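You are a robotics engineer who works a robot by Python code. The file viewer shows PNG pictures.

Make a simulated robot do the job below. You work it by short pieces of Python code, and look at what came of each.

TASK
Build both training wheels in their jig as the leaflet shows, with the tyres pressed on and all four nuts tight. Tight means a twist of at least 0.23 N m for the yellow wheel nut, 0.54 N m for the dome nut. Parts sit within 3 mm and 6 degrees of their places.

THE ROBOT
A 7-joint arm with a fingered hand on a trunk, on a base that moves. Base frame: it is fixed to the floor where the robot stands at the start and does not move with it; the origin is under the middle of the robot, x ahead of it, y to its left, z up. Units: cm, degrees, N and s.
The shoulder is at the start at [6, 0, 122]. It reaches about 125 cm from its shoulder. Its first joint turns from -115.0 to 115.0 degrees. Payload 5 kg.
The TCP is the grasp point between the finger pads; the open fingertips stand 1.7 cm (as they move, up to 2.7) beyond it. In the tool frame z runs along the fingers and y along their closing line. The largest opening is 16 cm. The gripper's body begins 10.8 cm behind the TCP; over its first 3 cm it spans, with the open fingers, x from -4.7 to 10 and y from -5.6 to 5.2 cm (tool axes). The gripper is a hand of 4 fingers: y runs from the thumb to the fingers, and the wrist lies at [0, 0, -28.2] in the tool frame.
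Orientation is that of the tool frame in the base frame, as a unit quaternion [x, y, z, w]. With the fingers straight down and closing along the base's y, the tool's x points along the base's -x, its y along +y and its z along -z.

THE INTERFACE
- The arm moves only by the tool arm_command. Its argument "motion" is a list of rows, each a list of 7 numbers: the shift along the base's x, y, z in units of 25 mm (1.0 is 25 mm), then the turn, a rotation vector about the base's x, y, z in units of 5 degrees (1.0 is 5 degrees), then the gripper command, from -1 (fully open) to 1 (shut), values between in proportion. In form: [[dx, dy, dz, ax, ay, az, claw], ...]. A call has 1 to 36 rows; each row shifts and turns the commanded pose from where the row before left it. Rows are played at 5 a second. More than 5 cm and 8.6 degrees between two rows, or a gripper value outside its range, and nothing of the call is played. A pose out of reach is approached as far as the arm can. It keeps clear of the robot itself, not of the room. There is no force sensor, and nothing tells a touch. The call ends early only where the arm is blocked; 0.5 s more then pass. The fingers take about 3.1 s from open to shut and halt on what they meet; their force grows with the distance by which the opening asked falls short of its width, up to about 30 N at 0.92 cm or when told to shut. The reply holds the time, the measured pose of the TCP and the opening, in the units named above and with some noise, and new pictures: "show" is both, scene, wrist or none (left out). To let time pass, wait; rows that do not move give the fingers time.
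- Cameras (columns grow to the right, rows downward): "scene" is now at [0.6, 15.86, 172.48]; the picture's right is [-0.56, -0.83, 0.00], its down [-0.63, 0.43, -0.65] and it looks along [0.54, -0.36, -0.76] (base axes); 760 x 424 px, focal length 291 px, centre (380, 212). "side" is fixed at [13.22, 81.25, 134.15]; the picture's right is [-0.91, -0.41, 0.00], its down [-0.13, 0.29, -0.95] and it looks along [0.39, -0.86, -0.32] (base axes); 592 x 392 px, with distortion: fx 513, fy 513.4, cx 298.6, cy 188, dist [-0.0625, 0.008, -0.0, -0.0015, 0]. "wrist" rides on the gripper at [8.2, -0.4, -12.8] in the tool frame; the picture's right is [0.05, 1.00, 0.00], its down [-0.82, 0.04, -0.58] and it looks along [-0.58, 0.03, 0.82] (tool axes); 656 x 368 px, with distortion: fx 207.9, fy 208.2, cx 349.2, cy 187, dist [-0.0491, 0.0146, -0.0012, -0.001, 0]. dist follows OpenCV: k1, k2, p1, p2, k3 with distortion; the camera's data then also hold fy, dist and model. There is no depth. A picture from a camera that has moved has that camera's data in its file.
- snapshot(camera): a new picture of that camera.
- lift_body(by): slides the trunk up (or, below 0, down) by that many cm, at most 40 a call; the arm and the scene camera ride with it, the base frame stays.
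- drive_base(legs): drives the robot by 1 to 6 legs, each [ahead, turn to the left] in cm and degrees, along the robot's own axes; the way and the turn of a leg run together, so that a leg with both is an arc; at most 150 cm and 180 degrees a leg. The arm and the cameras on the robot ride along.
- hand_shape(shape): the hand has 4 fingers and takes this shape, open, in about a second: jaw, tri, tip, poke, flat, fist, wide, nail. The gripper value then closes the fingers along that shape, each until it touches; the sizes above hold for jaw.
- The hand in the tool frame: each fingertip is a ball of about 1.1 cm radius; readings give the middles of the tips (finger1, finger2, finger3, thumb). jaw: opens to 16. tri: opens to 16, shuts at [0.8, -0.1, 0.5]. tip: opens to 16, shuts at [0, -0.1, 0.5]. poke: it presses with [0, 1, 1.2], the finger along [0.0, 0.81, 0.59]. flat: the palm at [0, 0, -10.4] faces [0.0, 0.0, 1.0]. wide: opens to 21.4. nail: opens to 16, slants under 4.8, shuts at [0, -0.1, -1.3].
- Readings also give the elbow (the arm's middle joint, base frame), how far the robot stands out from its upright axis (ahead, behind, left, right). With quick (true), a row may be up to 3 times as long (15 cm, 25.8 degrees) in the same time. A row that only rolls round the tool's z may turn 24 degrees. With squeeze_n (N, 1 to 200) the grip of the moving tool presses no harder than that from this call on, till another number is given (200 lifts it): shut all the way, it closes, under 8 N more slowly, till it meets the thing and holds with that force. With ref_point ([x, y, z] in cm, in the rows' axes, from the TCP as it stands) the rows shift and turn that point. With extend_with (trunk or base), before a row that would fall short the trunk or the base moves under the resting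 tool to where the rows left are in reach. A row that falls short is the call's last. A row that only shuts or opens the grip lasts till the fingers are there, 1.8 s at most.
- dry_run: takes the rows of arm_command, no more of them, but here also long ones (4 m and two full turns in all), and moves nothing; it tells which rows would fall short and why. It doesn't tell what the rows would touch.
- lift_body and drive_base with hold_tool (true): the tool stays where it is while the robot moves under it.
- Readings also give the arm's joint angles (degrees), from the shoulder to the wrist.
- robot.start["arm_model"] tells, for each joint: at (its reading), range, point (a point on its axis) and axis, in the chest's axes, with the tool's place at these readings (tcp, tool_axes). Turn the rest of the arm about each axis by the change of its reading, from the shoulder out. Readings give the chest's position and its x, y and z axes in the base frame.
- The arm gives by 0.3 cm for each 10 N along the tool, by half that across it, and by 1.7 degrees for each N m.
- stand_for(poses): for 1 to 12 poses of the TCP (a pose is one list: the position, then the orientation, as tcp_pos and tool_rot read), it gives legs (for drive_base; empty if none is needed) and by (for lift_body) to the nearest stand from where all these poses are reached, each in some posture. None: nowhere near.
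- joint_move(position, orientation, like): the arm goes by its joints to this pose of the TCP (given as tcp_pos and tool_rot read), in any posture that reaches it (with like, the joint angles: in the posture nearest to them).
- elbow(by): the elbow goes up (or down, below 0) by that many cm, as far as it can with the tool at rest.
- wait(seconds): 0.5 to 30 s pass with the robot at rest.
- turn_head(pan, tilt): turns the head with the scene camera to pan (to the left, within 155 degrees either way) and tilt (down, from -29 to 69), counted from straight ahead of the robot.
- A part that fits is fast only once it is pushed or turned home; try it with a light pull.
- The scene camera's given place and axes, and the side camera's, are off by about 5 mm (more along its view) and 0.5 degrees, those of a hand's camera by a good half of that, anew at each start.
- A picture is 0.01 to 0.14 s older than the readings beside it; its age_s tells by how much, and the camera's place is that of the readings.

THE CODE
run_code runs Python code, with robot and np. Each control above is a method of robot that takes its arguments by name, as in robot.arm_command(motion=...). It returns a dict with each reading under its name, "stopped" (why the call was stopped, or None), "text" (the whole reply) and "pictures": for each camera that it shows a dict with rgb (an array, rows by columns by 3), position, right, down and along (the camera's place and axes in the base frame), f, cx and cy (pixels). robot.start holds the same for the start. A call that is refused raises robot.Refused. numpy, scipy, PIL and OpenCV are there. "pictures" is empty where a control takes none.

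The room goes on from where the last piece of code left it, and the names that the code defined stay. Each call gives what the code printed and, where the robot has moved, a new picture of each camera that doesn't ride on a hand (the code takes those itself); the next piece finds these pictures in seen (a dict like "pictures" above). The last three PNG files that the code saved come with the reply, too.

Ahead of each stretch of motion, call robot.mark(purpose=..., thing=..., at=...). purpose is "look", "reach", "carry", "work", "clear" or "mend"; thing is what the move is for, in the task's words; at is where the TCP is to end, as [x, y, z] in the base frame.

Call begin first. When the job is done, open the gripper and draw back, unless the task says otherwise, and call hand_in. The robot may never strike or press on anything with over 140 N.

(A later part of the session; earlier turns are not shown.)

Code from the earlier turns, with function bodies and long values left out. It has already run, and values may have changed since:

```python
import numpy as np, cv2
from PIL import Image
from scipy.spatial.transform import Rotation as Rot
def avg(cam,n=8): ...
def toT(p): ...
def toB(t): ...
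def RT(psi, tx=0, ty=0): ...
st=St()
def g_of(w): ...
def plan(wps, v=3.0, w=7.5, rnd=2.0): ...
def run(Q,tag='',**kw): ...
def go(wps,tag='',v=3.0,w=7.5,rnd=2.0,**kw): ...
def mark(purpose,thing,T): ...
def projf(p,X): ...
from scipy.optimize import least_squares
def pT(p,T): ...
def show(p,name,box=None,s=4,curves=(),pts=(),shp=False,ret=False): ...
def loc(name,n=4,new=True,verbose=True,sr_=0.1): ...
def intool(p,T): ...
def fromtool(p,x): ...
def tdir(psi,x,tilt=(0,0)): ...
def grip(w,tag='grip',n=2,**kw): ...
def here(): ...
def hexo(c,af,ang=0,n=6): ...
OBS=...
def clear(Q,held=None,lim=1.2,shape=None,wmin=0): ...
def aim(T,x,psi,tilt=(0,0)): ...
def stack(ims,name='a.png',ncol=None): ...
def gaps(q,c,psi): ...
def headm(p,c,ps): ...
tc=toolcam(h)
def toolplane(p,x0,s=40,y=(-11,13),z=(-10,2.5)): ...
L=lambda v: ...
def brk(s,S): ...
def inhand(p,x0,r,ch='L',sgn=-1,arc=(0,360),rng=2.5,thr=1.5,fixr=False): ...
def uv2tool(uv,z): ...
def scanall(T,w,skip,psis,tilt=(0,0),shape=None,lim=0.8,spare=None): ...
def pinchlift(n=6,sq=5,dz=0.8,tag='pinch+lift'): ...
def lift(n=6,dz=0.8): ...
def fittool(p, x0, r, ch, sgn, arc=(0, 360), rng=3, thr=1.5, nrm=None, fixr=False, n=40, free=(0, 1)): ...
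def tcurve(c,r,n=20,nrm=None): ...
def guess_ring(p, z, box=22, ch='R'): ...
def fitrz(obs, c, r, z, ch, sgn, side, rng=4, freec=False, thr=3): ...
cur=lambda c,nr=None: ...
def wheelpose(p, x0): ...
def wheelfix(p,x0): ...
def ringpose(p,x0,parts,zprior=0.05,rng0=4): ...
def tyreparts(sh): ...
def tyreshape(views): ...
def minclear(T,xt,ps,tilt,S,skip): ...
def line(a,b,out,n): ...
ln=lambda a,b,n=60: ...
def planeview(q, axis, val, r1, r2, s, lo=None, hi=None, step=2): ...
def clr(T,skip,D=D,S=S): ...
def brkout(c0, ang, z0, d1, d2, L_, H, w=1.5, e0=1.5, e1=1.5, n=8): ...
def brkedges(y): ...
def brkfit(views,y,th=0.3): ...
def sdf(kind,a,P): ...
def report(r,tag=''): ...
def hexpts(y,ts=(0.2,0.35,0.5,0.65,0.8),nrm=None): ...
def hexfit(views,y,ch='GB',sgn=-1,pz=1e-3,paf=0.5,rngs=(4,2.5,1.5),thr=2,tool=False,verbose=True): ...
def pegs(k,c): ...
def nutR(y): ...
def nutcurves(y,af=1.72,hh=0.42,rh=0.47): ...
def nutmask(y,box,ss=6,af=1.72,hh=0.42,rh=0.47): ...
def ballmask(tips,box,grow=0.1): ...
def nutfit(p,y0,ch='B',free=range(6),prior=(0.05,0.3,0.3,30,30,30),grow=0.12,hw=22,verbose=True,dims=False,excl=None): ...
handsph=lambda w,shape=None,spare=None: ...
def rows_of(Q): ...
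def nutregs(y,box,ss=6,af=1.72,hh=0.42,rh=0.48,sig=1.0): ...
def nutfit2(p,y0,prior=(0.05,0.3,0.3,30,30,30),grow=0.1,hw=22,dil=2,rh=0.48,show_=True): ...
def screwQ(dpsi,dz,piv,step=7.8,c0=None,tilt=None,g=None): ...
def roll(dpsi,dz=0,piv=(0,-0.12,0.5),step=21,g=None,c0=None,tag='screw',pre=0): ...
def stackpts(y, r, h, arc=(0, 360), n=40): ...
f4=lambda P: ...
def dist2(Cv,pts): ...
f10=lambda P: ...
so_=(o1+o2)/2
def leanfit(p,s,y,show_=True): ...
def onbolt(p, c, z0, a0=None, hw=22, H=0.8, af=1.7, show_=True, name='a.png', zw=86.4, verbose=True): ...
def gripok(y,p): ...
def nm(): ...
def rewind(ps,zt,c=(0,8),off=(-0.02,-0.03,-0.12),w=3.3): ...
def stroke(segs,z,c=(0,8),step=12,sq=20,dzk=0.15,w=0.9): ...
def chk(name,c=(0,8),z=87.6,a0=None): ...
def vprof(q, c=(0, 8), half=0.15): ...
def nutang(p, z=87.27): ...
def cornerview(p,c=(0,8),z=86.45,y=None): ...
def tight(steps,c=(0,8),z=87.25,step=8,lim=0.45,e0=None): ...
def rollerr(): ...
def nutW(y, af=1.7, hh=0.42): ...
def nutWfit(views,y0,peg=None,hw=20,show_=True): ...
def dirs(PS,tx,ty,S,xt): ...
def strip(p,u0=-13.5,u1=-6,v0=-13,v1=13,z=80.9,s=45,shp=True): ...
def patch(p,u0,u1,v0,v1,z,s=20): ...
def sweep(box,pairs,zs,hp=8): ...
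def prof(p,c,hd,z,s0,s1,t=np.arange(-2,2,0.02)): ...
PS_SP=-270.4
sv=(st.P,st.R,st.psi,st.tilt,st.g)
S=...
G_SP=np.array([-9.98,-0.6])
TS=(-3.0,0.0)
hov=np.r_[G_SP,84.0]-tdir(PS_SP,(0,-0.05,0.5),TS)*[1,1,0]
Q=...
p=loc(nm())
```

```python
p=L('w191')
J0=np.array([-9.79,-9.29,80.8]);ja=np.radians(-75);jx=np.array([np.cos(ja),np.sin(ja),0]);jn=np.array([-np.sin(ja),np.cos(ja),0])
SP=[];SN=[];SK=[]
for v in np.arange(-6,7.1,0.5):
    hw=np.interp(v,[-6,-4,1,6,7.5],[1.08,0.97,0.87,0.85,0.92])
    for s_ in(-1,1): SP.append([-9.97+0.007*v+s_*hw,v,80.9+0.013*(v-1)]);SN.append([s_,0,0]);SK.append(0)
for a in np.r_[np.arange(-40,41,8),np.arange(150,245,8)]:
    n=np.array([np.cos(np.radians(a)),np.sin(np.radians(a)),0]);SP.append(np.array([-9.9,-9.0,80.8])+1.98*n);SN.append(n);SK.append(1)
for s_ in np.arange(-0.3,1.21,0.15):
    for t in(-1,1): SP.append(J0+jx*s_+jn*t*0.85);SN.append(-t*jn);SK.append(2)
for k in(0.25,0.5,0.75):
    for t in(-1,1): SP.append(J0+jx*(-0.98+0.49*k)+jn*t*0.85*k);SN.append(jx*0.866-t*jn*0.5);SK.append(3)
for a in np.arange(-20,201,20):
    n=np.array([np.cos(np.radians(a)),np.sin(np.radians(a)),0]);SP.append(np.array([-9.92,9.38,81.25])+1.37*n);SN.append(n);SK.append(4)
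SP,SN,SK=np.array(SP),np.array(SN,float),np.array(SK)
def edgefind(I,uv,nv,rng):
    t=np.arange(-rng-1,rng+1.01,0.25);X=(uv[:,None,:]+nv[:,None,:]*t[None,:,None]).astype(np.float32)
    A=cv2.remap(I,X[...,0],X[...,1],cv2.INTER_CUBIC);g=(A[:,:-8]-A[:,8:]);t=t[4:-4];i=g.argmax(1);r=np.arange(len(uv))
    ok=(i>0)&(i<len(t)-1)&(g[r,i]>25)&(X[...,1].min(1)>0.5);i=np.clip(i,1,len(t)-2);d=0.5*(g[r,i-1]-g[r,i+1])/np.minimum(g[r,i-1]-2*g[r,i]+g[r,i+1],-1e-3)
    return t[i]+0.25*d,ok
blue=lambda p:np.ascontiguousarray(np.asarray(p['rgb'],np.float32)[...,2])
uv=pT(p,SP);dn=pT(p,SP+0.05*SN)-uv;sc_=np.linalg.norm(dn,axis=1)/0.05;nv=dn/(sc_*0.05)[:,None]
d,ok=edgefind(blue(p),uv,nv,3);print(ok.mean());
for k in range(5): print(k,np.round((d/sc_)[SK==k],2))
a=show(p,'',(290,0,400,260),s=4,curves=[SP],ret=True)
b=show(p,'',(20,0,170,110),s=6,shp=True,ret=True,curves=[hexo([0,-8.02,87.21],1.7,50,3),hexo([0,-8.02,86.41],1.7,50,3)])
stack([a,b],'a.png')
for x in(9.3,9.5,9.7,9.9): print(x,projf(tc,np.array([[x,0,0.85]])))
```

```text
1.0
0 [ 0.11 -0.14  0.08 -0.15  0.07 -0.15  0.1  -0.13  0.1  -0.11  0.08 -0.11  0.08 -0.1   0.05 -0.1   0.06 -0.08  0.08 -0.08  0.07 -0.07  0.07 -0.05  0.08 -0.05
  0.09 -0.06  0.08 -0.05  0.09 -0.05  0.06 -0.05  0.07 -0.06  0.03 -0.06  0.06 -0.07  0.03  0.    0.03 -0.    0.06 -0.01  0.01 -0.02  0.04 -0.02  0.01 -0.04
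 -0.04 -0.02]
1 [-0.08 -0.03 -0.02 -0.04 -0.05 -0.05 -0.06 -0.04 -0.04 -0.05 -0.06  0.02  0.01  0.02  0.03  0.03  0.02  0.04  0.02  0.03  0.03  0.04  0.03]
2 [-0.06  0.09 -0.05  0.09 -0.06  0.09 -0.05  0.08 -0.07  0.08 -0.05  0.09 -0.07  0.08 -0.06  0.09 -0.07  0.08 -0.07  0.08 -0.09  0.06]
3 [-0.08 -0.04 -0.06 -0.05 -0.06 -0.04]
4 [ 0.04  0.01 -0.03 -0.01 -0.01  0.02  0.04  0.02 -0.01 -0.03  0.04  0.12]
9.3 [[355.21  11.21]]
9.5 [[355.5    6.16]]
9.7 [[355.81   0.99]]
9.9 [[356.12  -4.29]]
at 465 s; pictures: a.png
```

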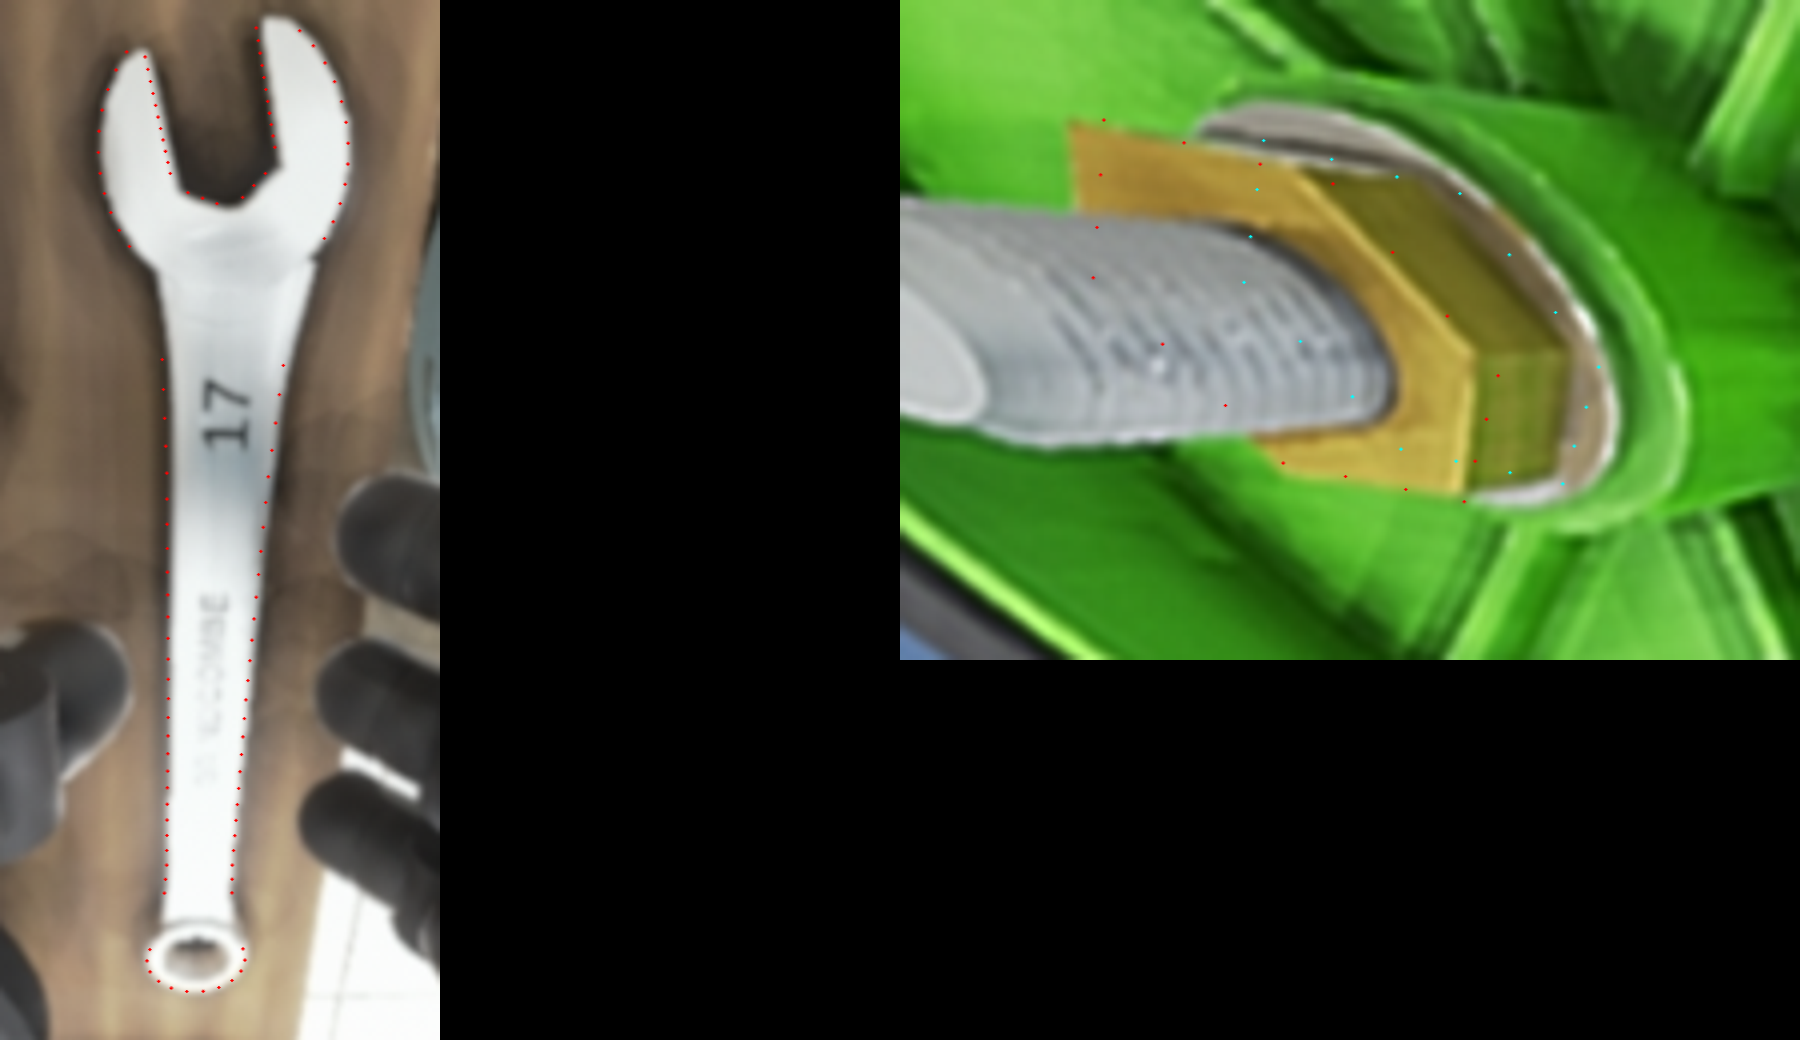

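```python
SPm=SP+SN*(d/sc_)[:,None];Jm=J0-0.07*jn-0.03*jx
# spanner frame: origin at the jaw's nut centre (top face), axes as the table's while it lay
SPl=SPm-Jm
cor=np.array([[170,122],[397,168],[573,355],[566,492],[385,474]])/6+[20,0]-0.5+0.5/6
def fhex(y): return (pT(p,np.array([[y[0]+0.981*np.cos(np.radians(y[2]+60*k)),y[1]+0.981*np.sin(np.radians(y[2]+60*k)),y[3]] for k in ks]))-cor).ravel()
best=[]
for k0 in range(6):
    for sg in(1,-1):
        ks=k0+sg*np.arange(5);so=least_squares(fhex,[0,-8,50,87.2]);best.append((so.cost,so.x))
print(min(best,key=lambda a:a[0]))
T=aim([-10.05,-0.9,81.08],(0,-0.05,0.5),PS_SP,TS);print(T,T+st.off)
go([(T,PS_SP,3.0,TS)],'down',v=1.2)
p=loc(nm());print(st.last['fingertips'])
show(p,'a.png',s=2)
```

```text
(np.float64(1.0502436748520152), array([ 0.06, -8.03, 55.43, 87.23]))
[-9.96 -0.58 81.43] [-10.07  -0.9   81.58]
down t 465.6 T [-9.75 -0.59 81.85] err [ 0.21 -0.01  0.42] rot [ 0.08 -0.52  0.11] w 3.03 j7 106.0 
  ELBOW [-20.27  30.44 142.39]
 loc w192 n 74 med 0.13 dv [ 0.01 -0.03 -0.09 -0.01  0.09 -0.04] sd [0.05 0.05 0.03] tool [-9.85 -0.71 81.9 ] off [ 0.11 -0.13  0.47] roff [ 0.09 -0.41  0.05]
[[3.0, 2.51, 0.51], [0.05, 2.63, 0.63], [-2.92, 2.59, 0.59], [0.01, -2.63, 0.34]]
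at 466 s; pictures: scene, side, a.png
```

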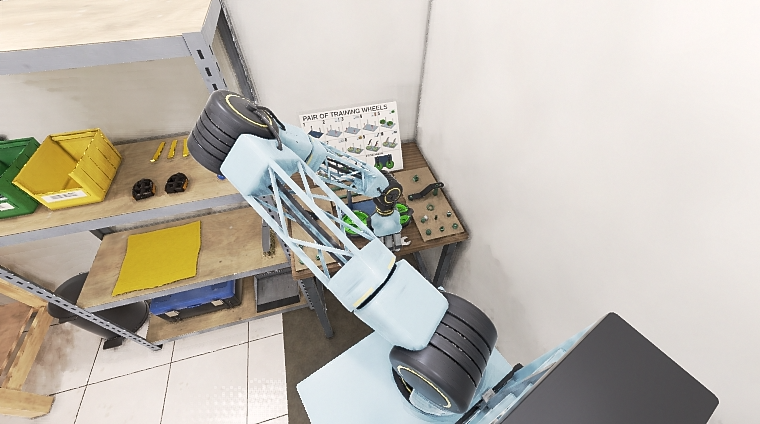

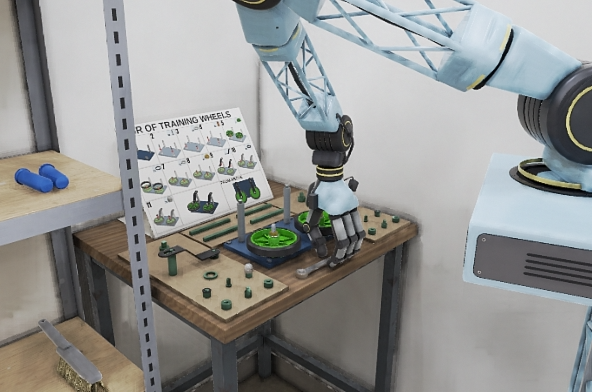

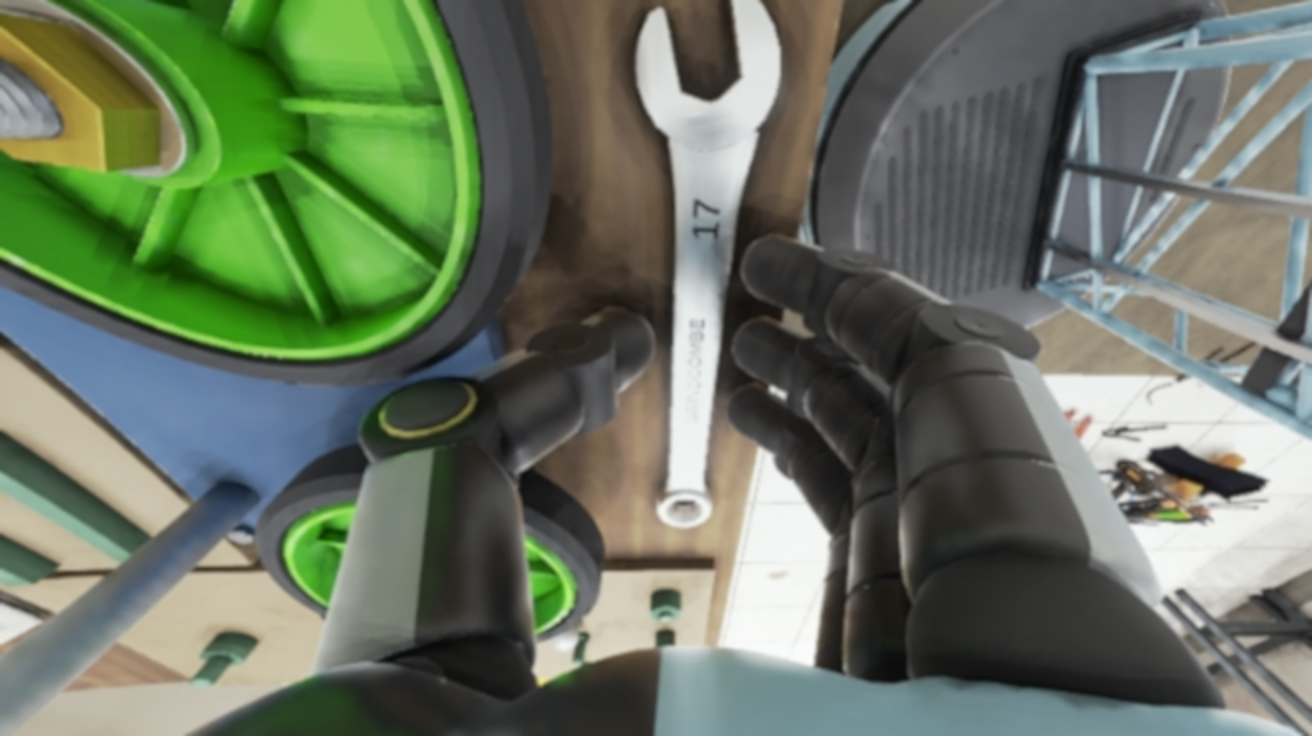

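```python
def spfit(p,x0,verbose=True,prior=None):
    # spanner's pose in the tool frame: x = place of the jaw's nut centre (top face), turn vector (deg) from the pose as picked
    I=blue(p);x=np.array(x0,float)
    def model(x): 
        R=Rot.from_rotvec(x[3:],degrees=True)*RS0;return x[:3]+R.apply(SPl),R.apply(SN)
    tp=np.array(p['read']['fingertips'])
    for rng in(6,3,2):
        P,N=model(x);uv=projf(tc,P);dn=projf(tc,P+0.05*N)-uv;nv=dn/np.linalg.norm(dn,axis=1)[:,None]
        d,ok=edgefind(I,uv,nv,rng);E=uv+nv*d[:,None]
        for t in tp: ok&=~((abs(P[:,0]-t[0]+0.3)<1.25)&(abs(P[:,1]-t[1])<1.6))
        def f(x):
            r=((projf(tc,model(x)[0])-E)*nv).sum(1)[ok]/0.35
            return np.r_[np.sign(r)*np.sqrt(np.log1p(r*r)),(x-x0)/(prior if prior is not None else [1,1,0.3,1.5,3,5])]
        so=least_squares(f,x);x=so.x
    P,N=model(x);r=((projf(tc,P)-E)*nv).sum(1)[ok];R=Rot.from_rotvec(x[3:],degrees=True)*RS0
    g=x[:3]+R.apply(np.array([-10.05,-0.7,80.88])-Jm)
    if verbose: print('  spanner J',x[:3],'rot',x[3:],'grip pt',g,'n',ok.sum(),'rms %.2f'%np.sqrt(np.mean(np.minimum(r*r,1))),'sd',np.sqrt(np.diag(np.linalg.inv(so.jac.T@so.jac))))
    return x,P
RS0=Rot.from_matrix(np.array([[0,-1,0],[-1,0,0],[0,0,-1.]]))
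p=L('w192');x0=np.r_[intool(p,Jm),3,0,0.4];print(x0)
xs,P=spfit(p,x0)
TS=(0.0,0.0)
T=np.array([-10.05,-0.85,81.72])-tdir(PS_SP,(0,-0.02,0),TS)-[0.08,-0.13,0.2]
go([(T,PS_SP,3.0,TS)],'level',v=1.0)
p=loc(nm());xs,P=spfit(p,np.r_[intool(p,Jm),0,0,0.4])
```

```text
[ 8.57 -0.09  1.09  3.    0.    0.4 ]
  spanner J [ 8.54 -0.05  1.11] rot [ 3.04  0.11 -0.24] grip pt [-0.04  0.17  1.06] n 99 rms 0.28 sd [0.01 0.   0.03 0.97 0.12 0.03]
level t 466.3 T [-10.24  -0.68  81.84] err [-0.09  0.04  0.32] rot [ 0.09 -0.07  0.11] w 2.95 j7 101.2 
  ELBOW [-20.53  29.88 142.81]
 loc w193 n 81 med 0.11 dv [-0.09  0.01 -0.02  0.02  0.01 -0.01] sd [0.05 0.04 0.03] tool [-10.18  -0.71  81.89] off [-0.03  0.01  0.37] roff [0.1  0.03 0.13]
  spanner J [ 8.52 -0.32  1.12] rot [ 0.76  0.02 -0.23] grip pt [-0.06 -0.1   1.05] n 112 rms 0.23 sd [0.01 0.   0.03 0.98 0.12 0.03]
at 466 s; pictures: scene, side
```

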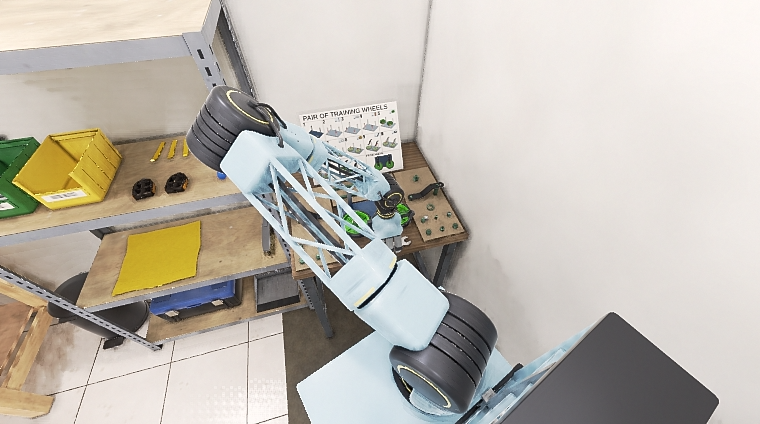

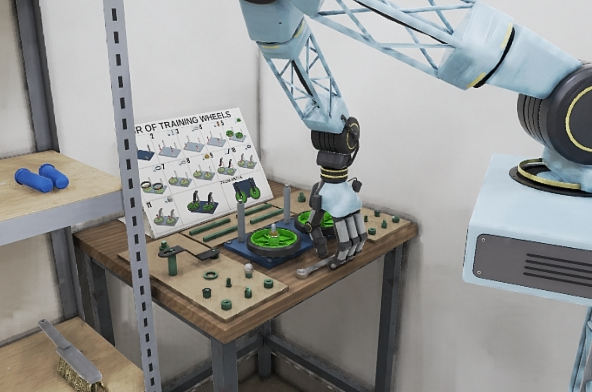

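```python
TS=(-1.6,0.0)
T=here()+[0.03,0,-0.12]
run(np.array([np.r_[T,PS_SP,TS,g_of(2.5)]]),'even')
grip(0,n=4,squeeze_n=28)
p=loc(nm());xs,P=spfit(p,np.r_[intool(p,Jm),1.6,0,0]);print(st.last['fingertips'])
show(p,'a.png',(220,0,480,290),s=3.5,curves=[projf(tc,P)])
```

```text
even t 467.0 T [-10.03  -0.92  81.69] err [ 0.09 -0.2   0.29] rot [-0.03 -0.45  0.11] w 2.42 j7 103.1 
  ELBOW [-20.05  30.08 142.31]
grip t 468.3 T [-10.22  -0.77  81.91] err [-0.1  -0.05  0.51] rot [0.28 0.17 0.2 ] w 1.27 j7 103.5 
  ELBOW [-20.15  29.76 142.91]
  tips [-0.01, 1.24, 0.69] [0.04, -2.23, 0.35]
 loc w194 n 71 med 0.10 dv [-0.09  0.13  0.04  0.01  0.03  0.05] sd [0.05 0.05 0.03] tool [-10.35  -0.85  81.88] off [-0.23 -0.13  0.48] roff [0.18 0.1  0.2 ]
  spanner J [ 8.34 -0.8   1.11] rot [ 1.66  0.07 -0.46] grip pt [-0.24 -0.55  1.05] n 95 rms 0.26 sd [0.01 0.   0.03 1.04 0.11 0.04]
[[2.99, 1.61, 0.54], [-0.01, 1.24, 0.69], [-3.0, 1.06, 0.76], [0.04, -2.23, 0.35]]
at 468 s; pictures: scene, side, a.png
```

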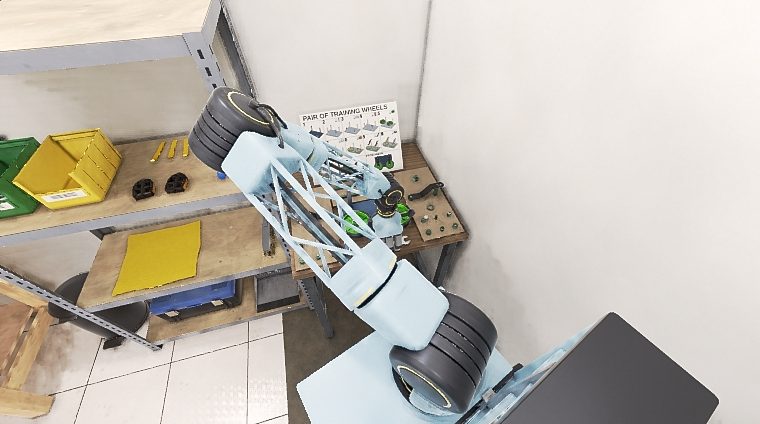

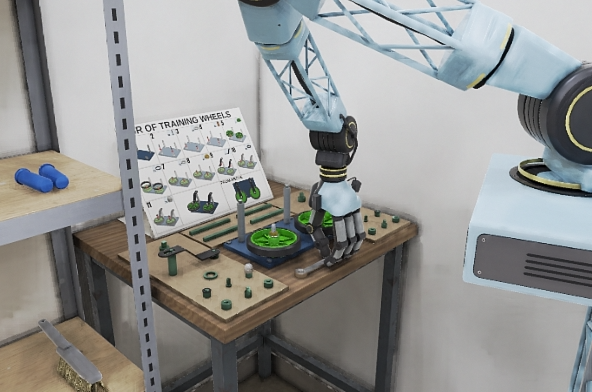

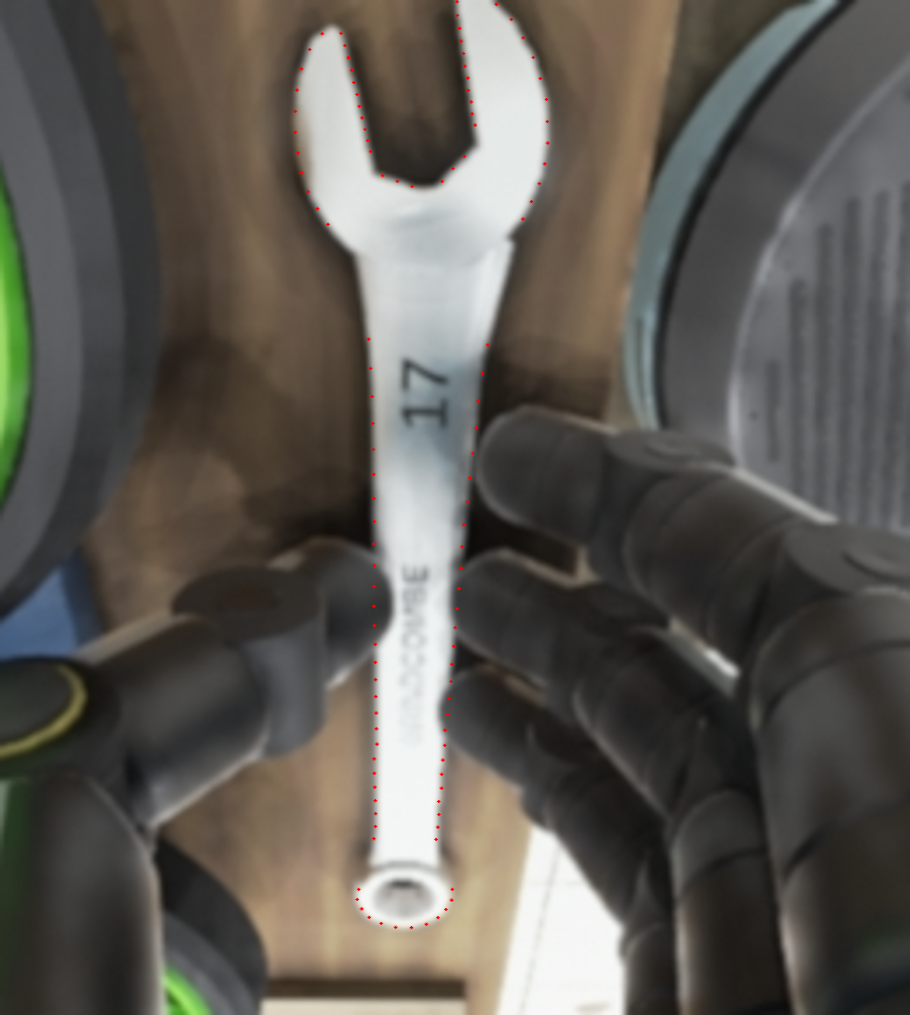

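```python
mark('carry','spanner',[-5,-12,89])
T=here()
run(np.array([np.r_[T+[-0.1,0,dz],PS_SP,TS,1.0] for dz in(0.25,0.5,0.8,1.1,1.4)]),'lift')
p=loc(nm());xs,P=spfit(p,xs);print(st.last['fingertips']);print(fromtool(p,xs[:3]))
show(p,'a.png',(220,0,480,290),s=3.5,curves=[projf(tc,P)])
```

```text
lift t 469.8 T [-10.4   -0.73  82.94] err [-0.18 -0.01  0.14] rot [ 0.01 -0.2   0.11] w 0.0 j7 104.3 
  ELBOW [-20.77  30.26 143.31]
 loc w195 n 86 med 0.12 dv [ 0.03  0.09 -0.08  0.02  0.02 -0.  ] sd [0.05 0.05 0.03] tool [-10.37  -0.85  82.95] off [-0.15 -0.13  0.15] roff [0.03 0.   0.15]
  spanner J [ 8.41 -0.92  2.2 ] rot [ 1.84  0.05 -0.09] grip pt [-0.17 -0.72  2.13] n 93 rms 0.31 sd [0.01 0.01 0.04 1.08 0.15 0.04]
[[3.05, 0.69, 0.53], [0.0, 0.71, 0.57], [-3.01, 0.67, 0.61], [0.03, -1.57, 0.33]]
[-9.55 -9.26 80.72]
at 470 s; pictures: scene, side, a.png
```

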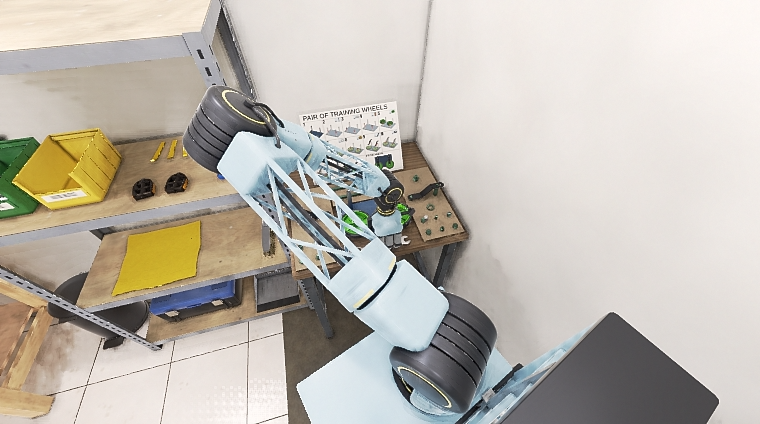

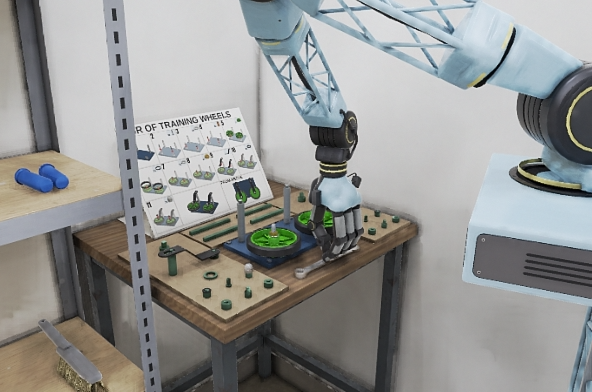

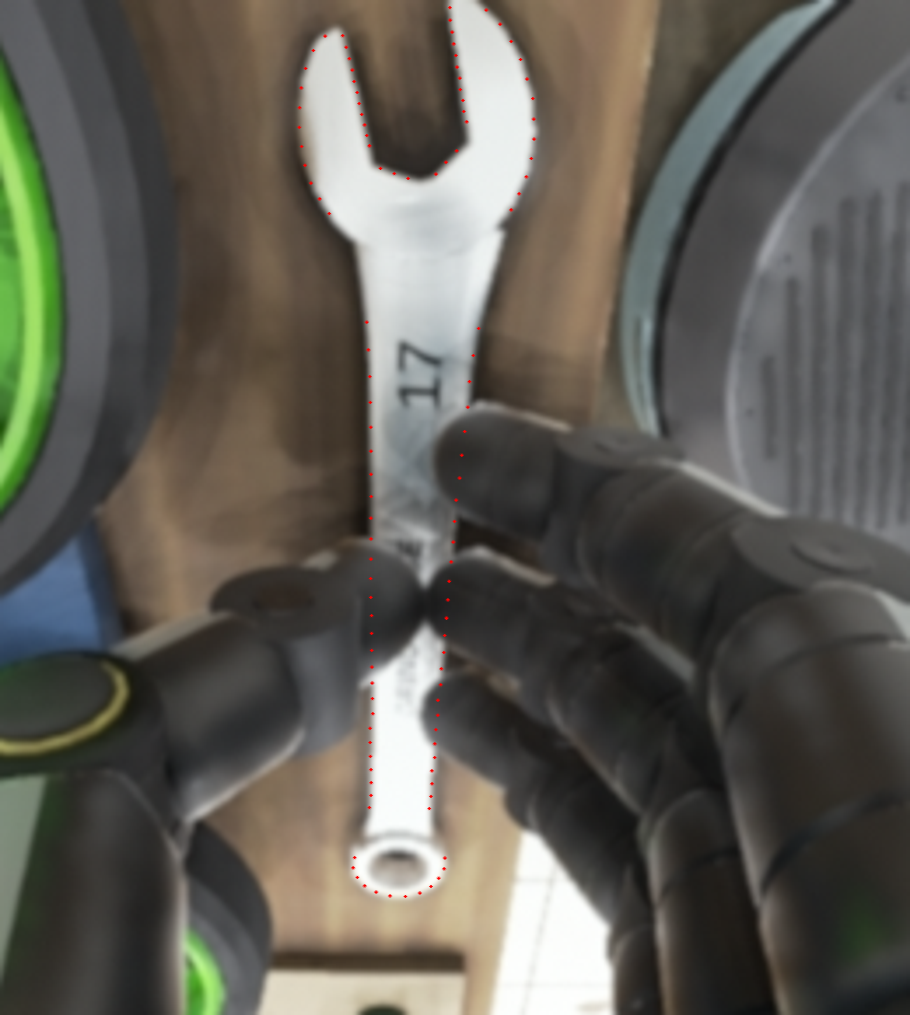

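```python
p=L('w195');R=Rot.from_rotvec(xs[3:],degrees=True)*RS0
gp=fromtool(p,xs[:3]+R.apply(np.array([-10.045,-0.6,80.88])-Jm));ax=fromtool(p,xs[:3]+R.apply(np.array([-10.045-0.035,-5.6,80.88])-Jm))-gp
print(gp,np.degrees(np.arctan2(ax[1],ax[0])))
OBS['table']=('box',[-13.4,40,-34,34,70,80.25])
mark('mend','spanner',[gp[0],gp[1],82.5])
go([((gp[0]-0.3,-0.3,89.0),PS_SP,None,(0,0))],'up',v=2.5)
r=robot.hand_shape(shape='nail');st.shape='nail';st.g=-1;st.last=r
G2=np.array([gp[0]-0.12,-0.5])
hov=np.r_[G2,82.3]-tdir(PS_SP,(0,-0.2,0))
Q=plan([(hov+[-0.3,0.2,5.5],PS_SP,3.4),(hov,PS_SP,2.8)],v=1.5);clear(Q,lim=1.0)
sv=(st.P,st.g);st.P,st.g=toB(hov),g_of(2.8);clear(plan([(hov-[0,0,2.3],None,2.8)]),lim=1.0);st.P,st.g=sv
```

```text
[-9.71 -0.58 80.79] -90.56175977185775
up t 470.9 T [-10.19  -0.15  88.98] err [-0.19  0.15 -0.02] rot [ 0.07  0.09 -0.05] w 0.0 j7 108.2 
  ELBOW [-24.26  30.76 148.4 ]
  clear: {'whlR': (0.87, '98%', [0.0, -6.0, -3.0])}
  clear: {'whlR': (0.23, '83%', [0.0, -7.0, -6.0]), 'spanner': (-0.98, '83%', [0.0, -3.0, -1.0]), 'table': (-0.08, '83%', [0.0, 2.0, -1.0]), 'jig': (0.9, '83%', [0.0, -5.0, -2.0])}
at 472 s; pictures: scene, side
```

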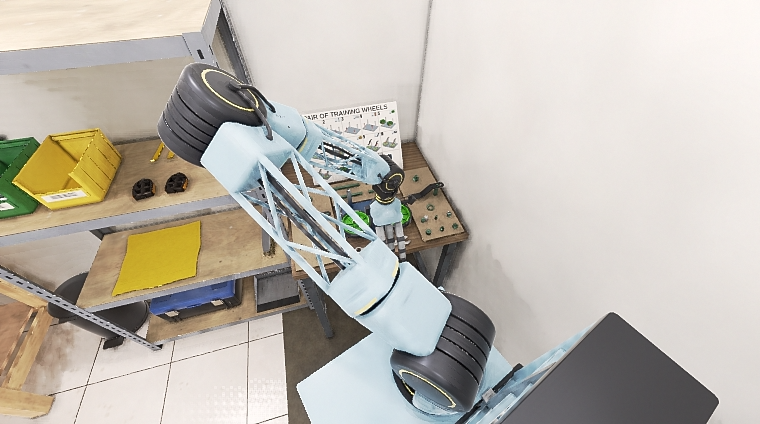

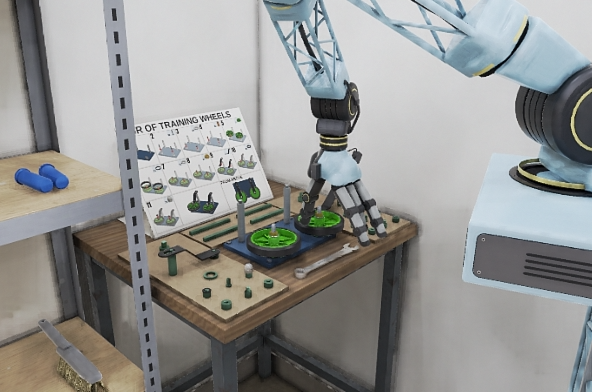

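```python
mark('reach','spanner',[G2[0],G2[1],80.0])
PS_SP=-270.5
Q=plan([(hov+[-0.3,0.2,5.5],PS_SP,3.0),(hov,PS_SP,2.8)],v=1.3,rnd=0.6)
run(Q,'hover')
p=loc(nm());J1=np.array([-9.55,-9.26,80.8]);xs,P=spfit(p,np.r_[intool(p,J1),0,0,-0.2]);print(st.last['fingertips'])
show(p,'a.png',(120,0,560,300),s=2.6,curves=[projf(tc,P)])
```

```text
hover t 476.3 T [-10.14  -0.51  82.53] err [-0.11 -0.01  0.23] rot [-0.09  0.07  0.05] w 2.88 j7 102.1 
  ELBOW [-21.3   30.45 143.55]
 loc w196 n 86 med 0.12 dv [-0.09 -0.03  0.05  0.02 -0.01  0.01] sd [0.05 0.05 0.03] tool [-10.34  -0.56  82.56] off [-0.32 -0.06  0.26] roff [-0.05  0.2   0.12]
  spanner J [ 8.65 -0.84  1.79] rot [-0.42 -0.02 -0.21] grip pt [ 0.07 -0.62  1.71] n 108 rms 0.31 sd [0.01 0.   0.03 1.07 0.13 0.04]
[[2.96, 12.29, -1.28], [-0.02, 2.51, -1.25], [-2.96, 12.41, -1.55], [-0.01, -2.67, -1.34]]
at 476 s; pictures: scene, side, a.png
```

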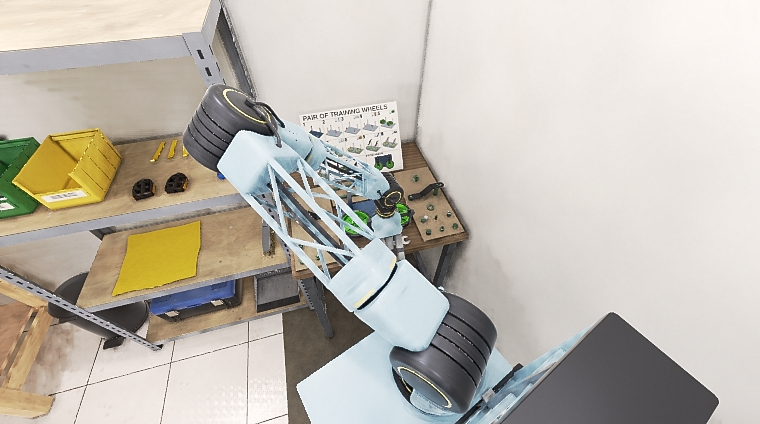

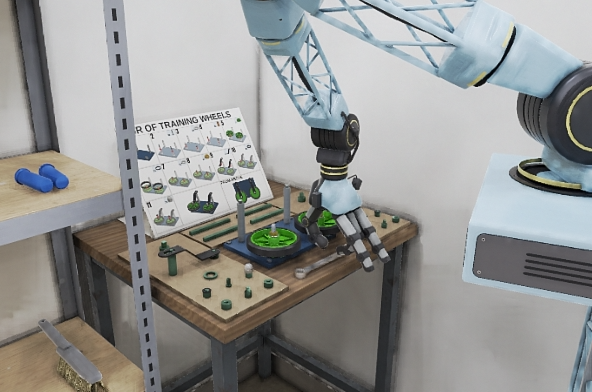

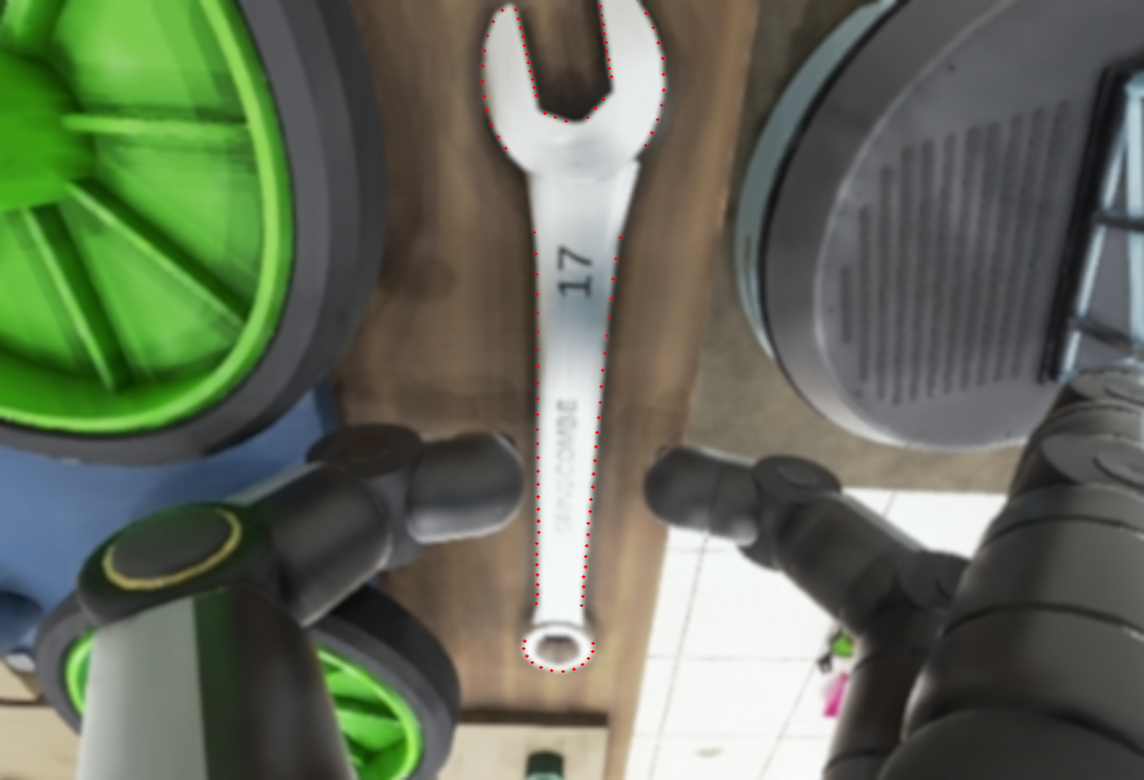

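```python
T=np.array([-9.74,-0.45,79.75])
run(np.array([np.r_[t,PS_SP,0,0,st.g] for t in [(-9.8,-0.47,82.0),(-9.74,-0.45,81.3),(-9.74,-0.45,80.5),(-9.74,-0.45,80.0),T]]),'down')
p=loc(nm());xs,P=spfit(p,np.r_[intool(p,J1),0,0,-0.2]);print(st.last['fingertips'])
show(p,'a.png',(120,0,560,300),s=2.6,curves=[projf(tc,P)])
```

```text
down t 477.7 T [-9.92 -0.41 79.96] err [-0.18  0.04  0.21] rot [-0.12  0.23  0.05] w 2.88 j7 100.8 
  ELBOW [-19.62  30.16 141.34]
 loc w197 n 50 med 0.10 dv [-0.07 -0.07 -0.01 -0.02 -0.01  0.01] sd [0.05 0.06 0.03] tool [-9.88 -0.44 79.97] off [-0.14  0.01  0.22] roff [-0.03  0.24  0.23]
  spanner J [ 8.76 -0.41 -0.7 ] rot [-0.9  -0.33 -0.22] grip pt [ 0.18 -0.2  -0.83] n 98 rms 0.35 sd [0.01 0.01 0.03 1.02 0.11 0.04]
[[2.96, 12.29, -1.28], [-0.02, 2.51, -1.25], [-2.97, 12.42, -1.5], [-0.01, -2.67, -1.34]]
at 478 s; pictures: scene, side, a.png
```

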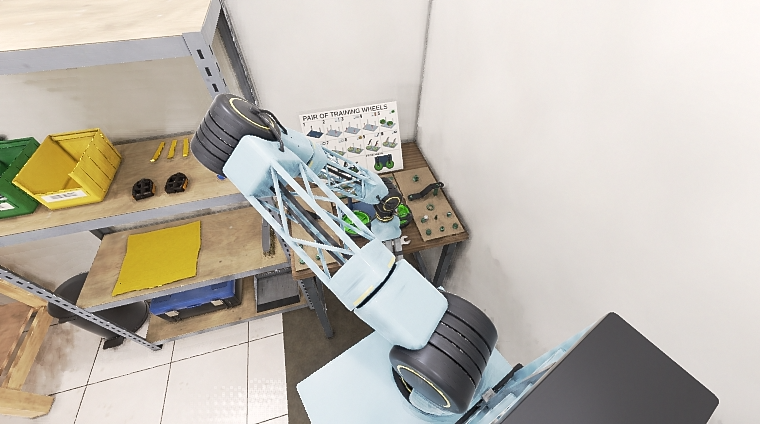

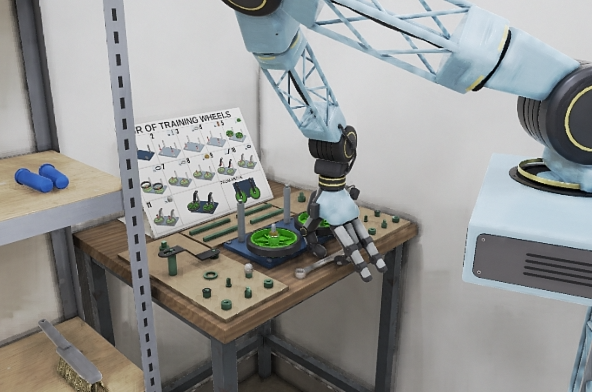

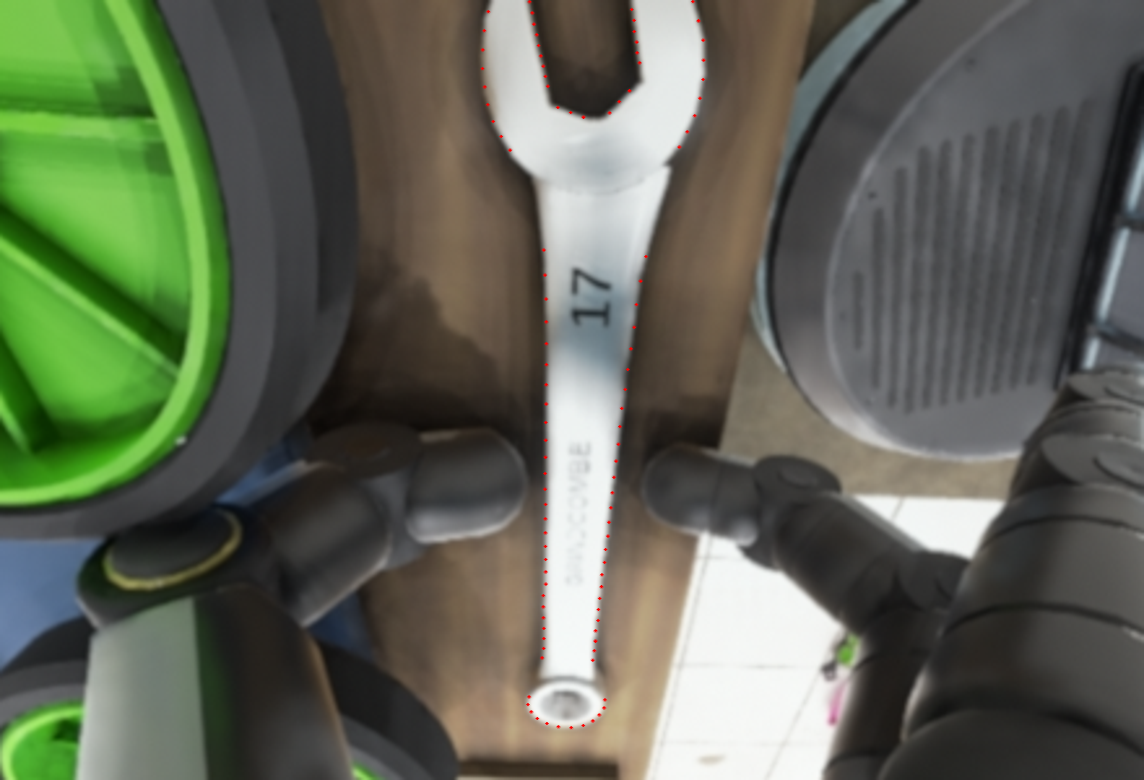

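```python
T=np.array([-9.74,-0.5,79.55])
run(np.array([np.r_[T,PS_SP,0,0,st.g]]),'down')
grip(0,n=4,squeeze_n=10)
print(st.last['fingertips'])
mark('carry','spanner',[-7,-13,88])
run(np.array([np.r_[T+[-0.1*i,0,dz],PS_SP,0,0,1.0] for i,dz in enumerate((0.3,0.8,1.4,2.0))]),'lift')
p=loc(nm());xs,P=spfit(p,xs);print(st.last['fingertips']);print(fromtool(p,xs[:3]))
show(p,'a.png',(120,0,560,300),s=2.6,curves=[projf(tc,P)])
```

```text
down t 478.0 T [-9.86 -0.38 79.81] err [-0.12  0.12  0.26] rot [-0.09  0.07  0.05] w 2.92 j7 100.7 
  ELBOW [-19.97  30.46 141.49]
grip t 479.3 T [-9.96 -0.51 79.78] err [-0.22 -0.01  0.23] rot [-0.09  0.07  0.05] w 1.36 j7 100.3 
  ELBOW [-19.53  30.15 141.48]
  tips [0.04, 1.43, -1.25] [0.02, -2.05, -1.54]
[[2.96, 12.22, -1.31], [0.04, 1.43, -1.25], [-3.03, 12.3, -1.44], [0.02, -2.05, -1.54]]
lift t 480.5 T [-10.21  -0.47  81.76] err [-0.17  0.03  0.21] rot [-0.09  0.07  0.05] w 1.02 j7 101.5 
  ELBOW [-20.59  30.4  142.9 ]
 loc w198 n 76 med 0.11 dv [-0.03  0.03  0.04  0.07 -0.03 -0.03] sd [0.05 0.05 0.03] tool [-10.28  -0.56  81.73] off [-0.24 -0.06  0.18] roff [-0.03  0.17  0.14]
  spanner J [ 8.71 -0.5  -0.89] rot [-0.14  1.11 -0.31] grip pt [ 0.13 -0.27 -0.8 ] n 93 rms 0.35 sd [0.01 0.01 0.02 0.99 0.11 0.04]
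[[2.99, 11.07, -0.5], [0.06, 1.45, -1.22], [-3.06, 11.11, -0.47], [0.05, -2.0, -1.47]]
[-9.83 -9.27 82.63]
at 481 s; pictures: scene, side, a.png
```

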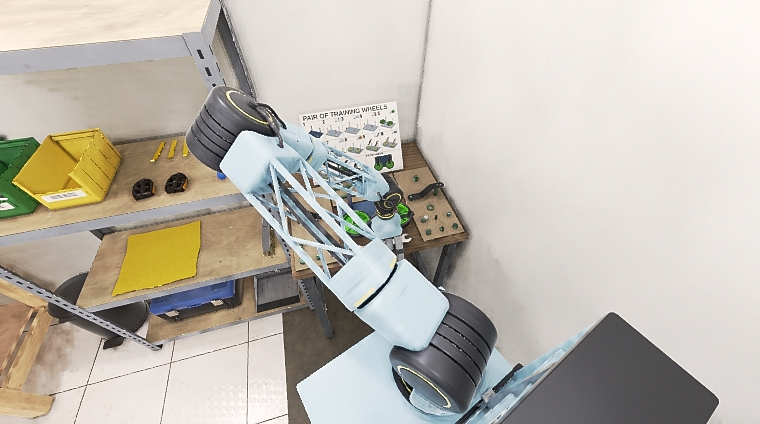

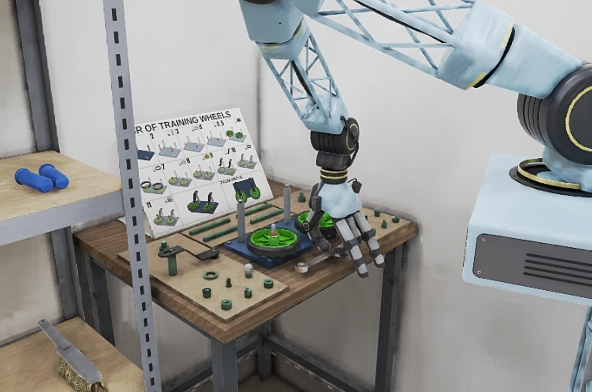

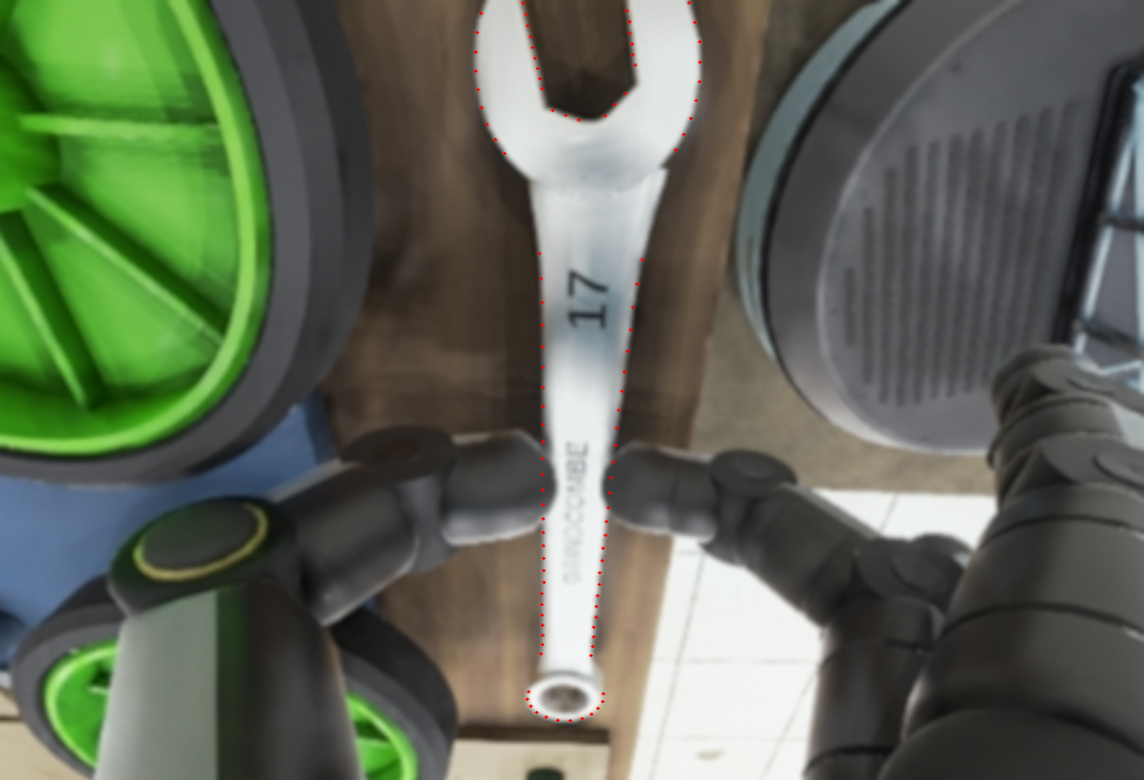

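```python
grip(0,n=3,squeeze_n=26)
p=loc(nm());xs,P=spfit(p,xs);print(st.last['fingertips']);print(fromtool(p,xs[:3]))
s=avg('side',6);
show(s,'a.png',(280,200,390,295),s=9,shp=True)
print(so_)
```

```text
grip t 481.3 T [-10.24  -0.48  81.69] err [-0.2   0.02  0.14] rot [-0.12  0.23  0.05] w 0.9 j7 101.6 
  ELBOW [-20.59  30.4  142.9 ]
  tips [0.06, 1.45, -1.22] [-0.06, -1.94, -1.44]
 loc w199 n 75 med 0.12 dv [-0.04  0.03  0.02  0.06 -0.03 -0.02] sd [0.05 0.05 0.03] tool [-10.25  -0.54  81.67] off [-0.21 -0.04  0.12] roff [-0.03  0.22  0.15]
  spanner J [ 8.72 -0.47 -0.78] rot [-0.35  1.03 -0.39] grip pt [ 0.14 -0.23 -0.71] n 93 rms 0.36 sd [0.01 0.01 0.03 0.99 0.1  0.04]
[[2.97, 11.47, -0.6], [0.06, 1.45, -1.22], [-2.94, 11.52, -0.82], [-0.06, -1.94, -1.44]]
[-9.83 -9.26 82.46]
[-2.81  0.1 ]
at 481 s; pictures: scene, side, a.png
```

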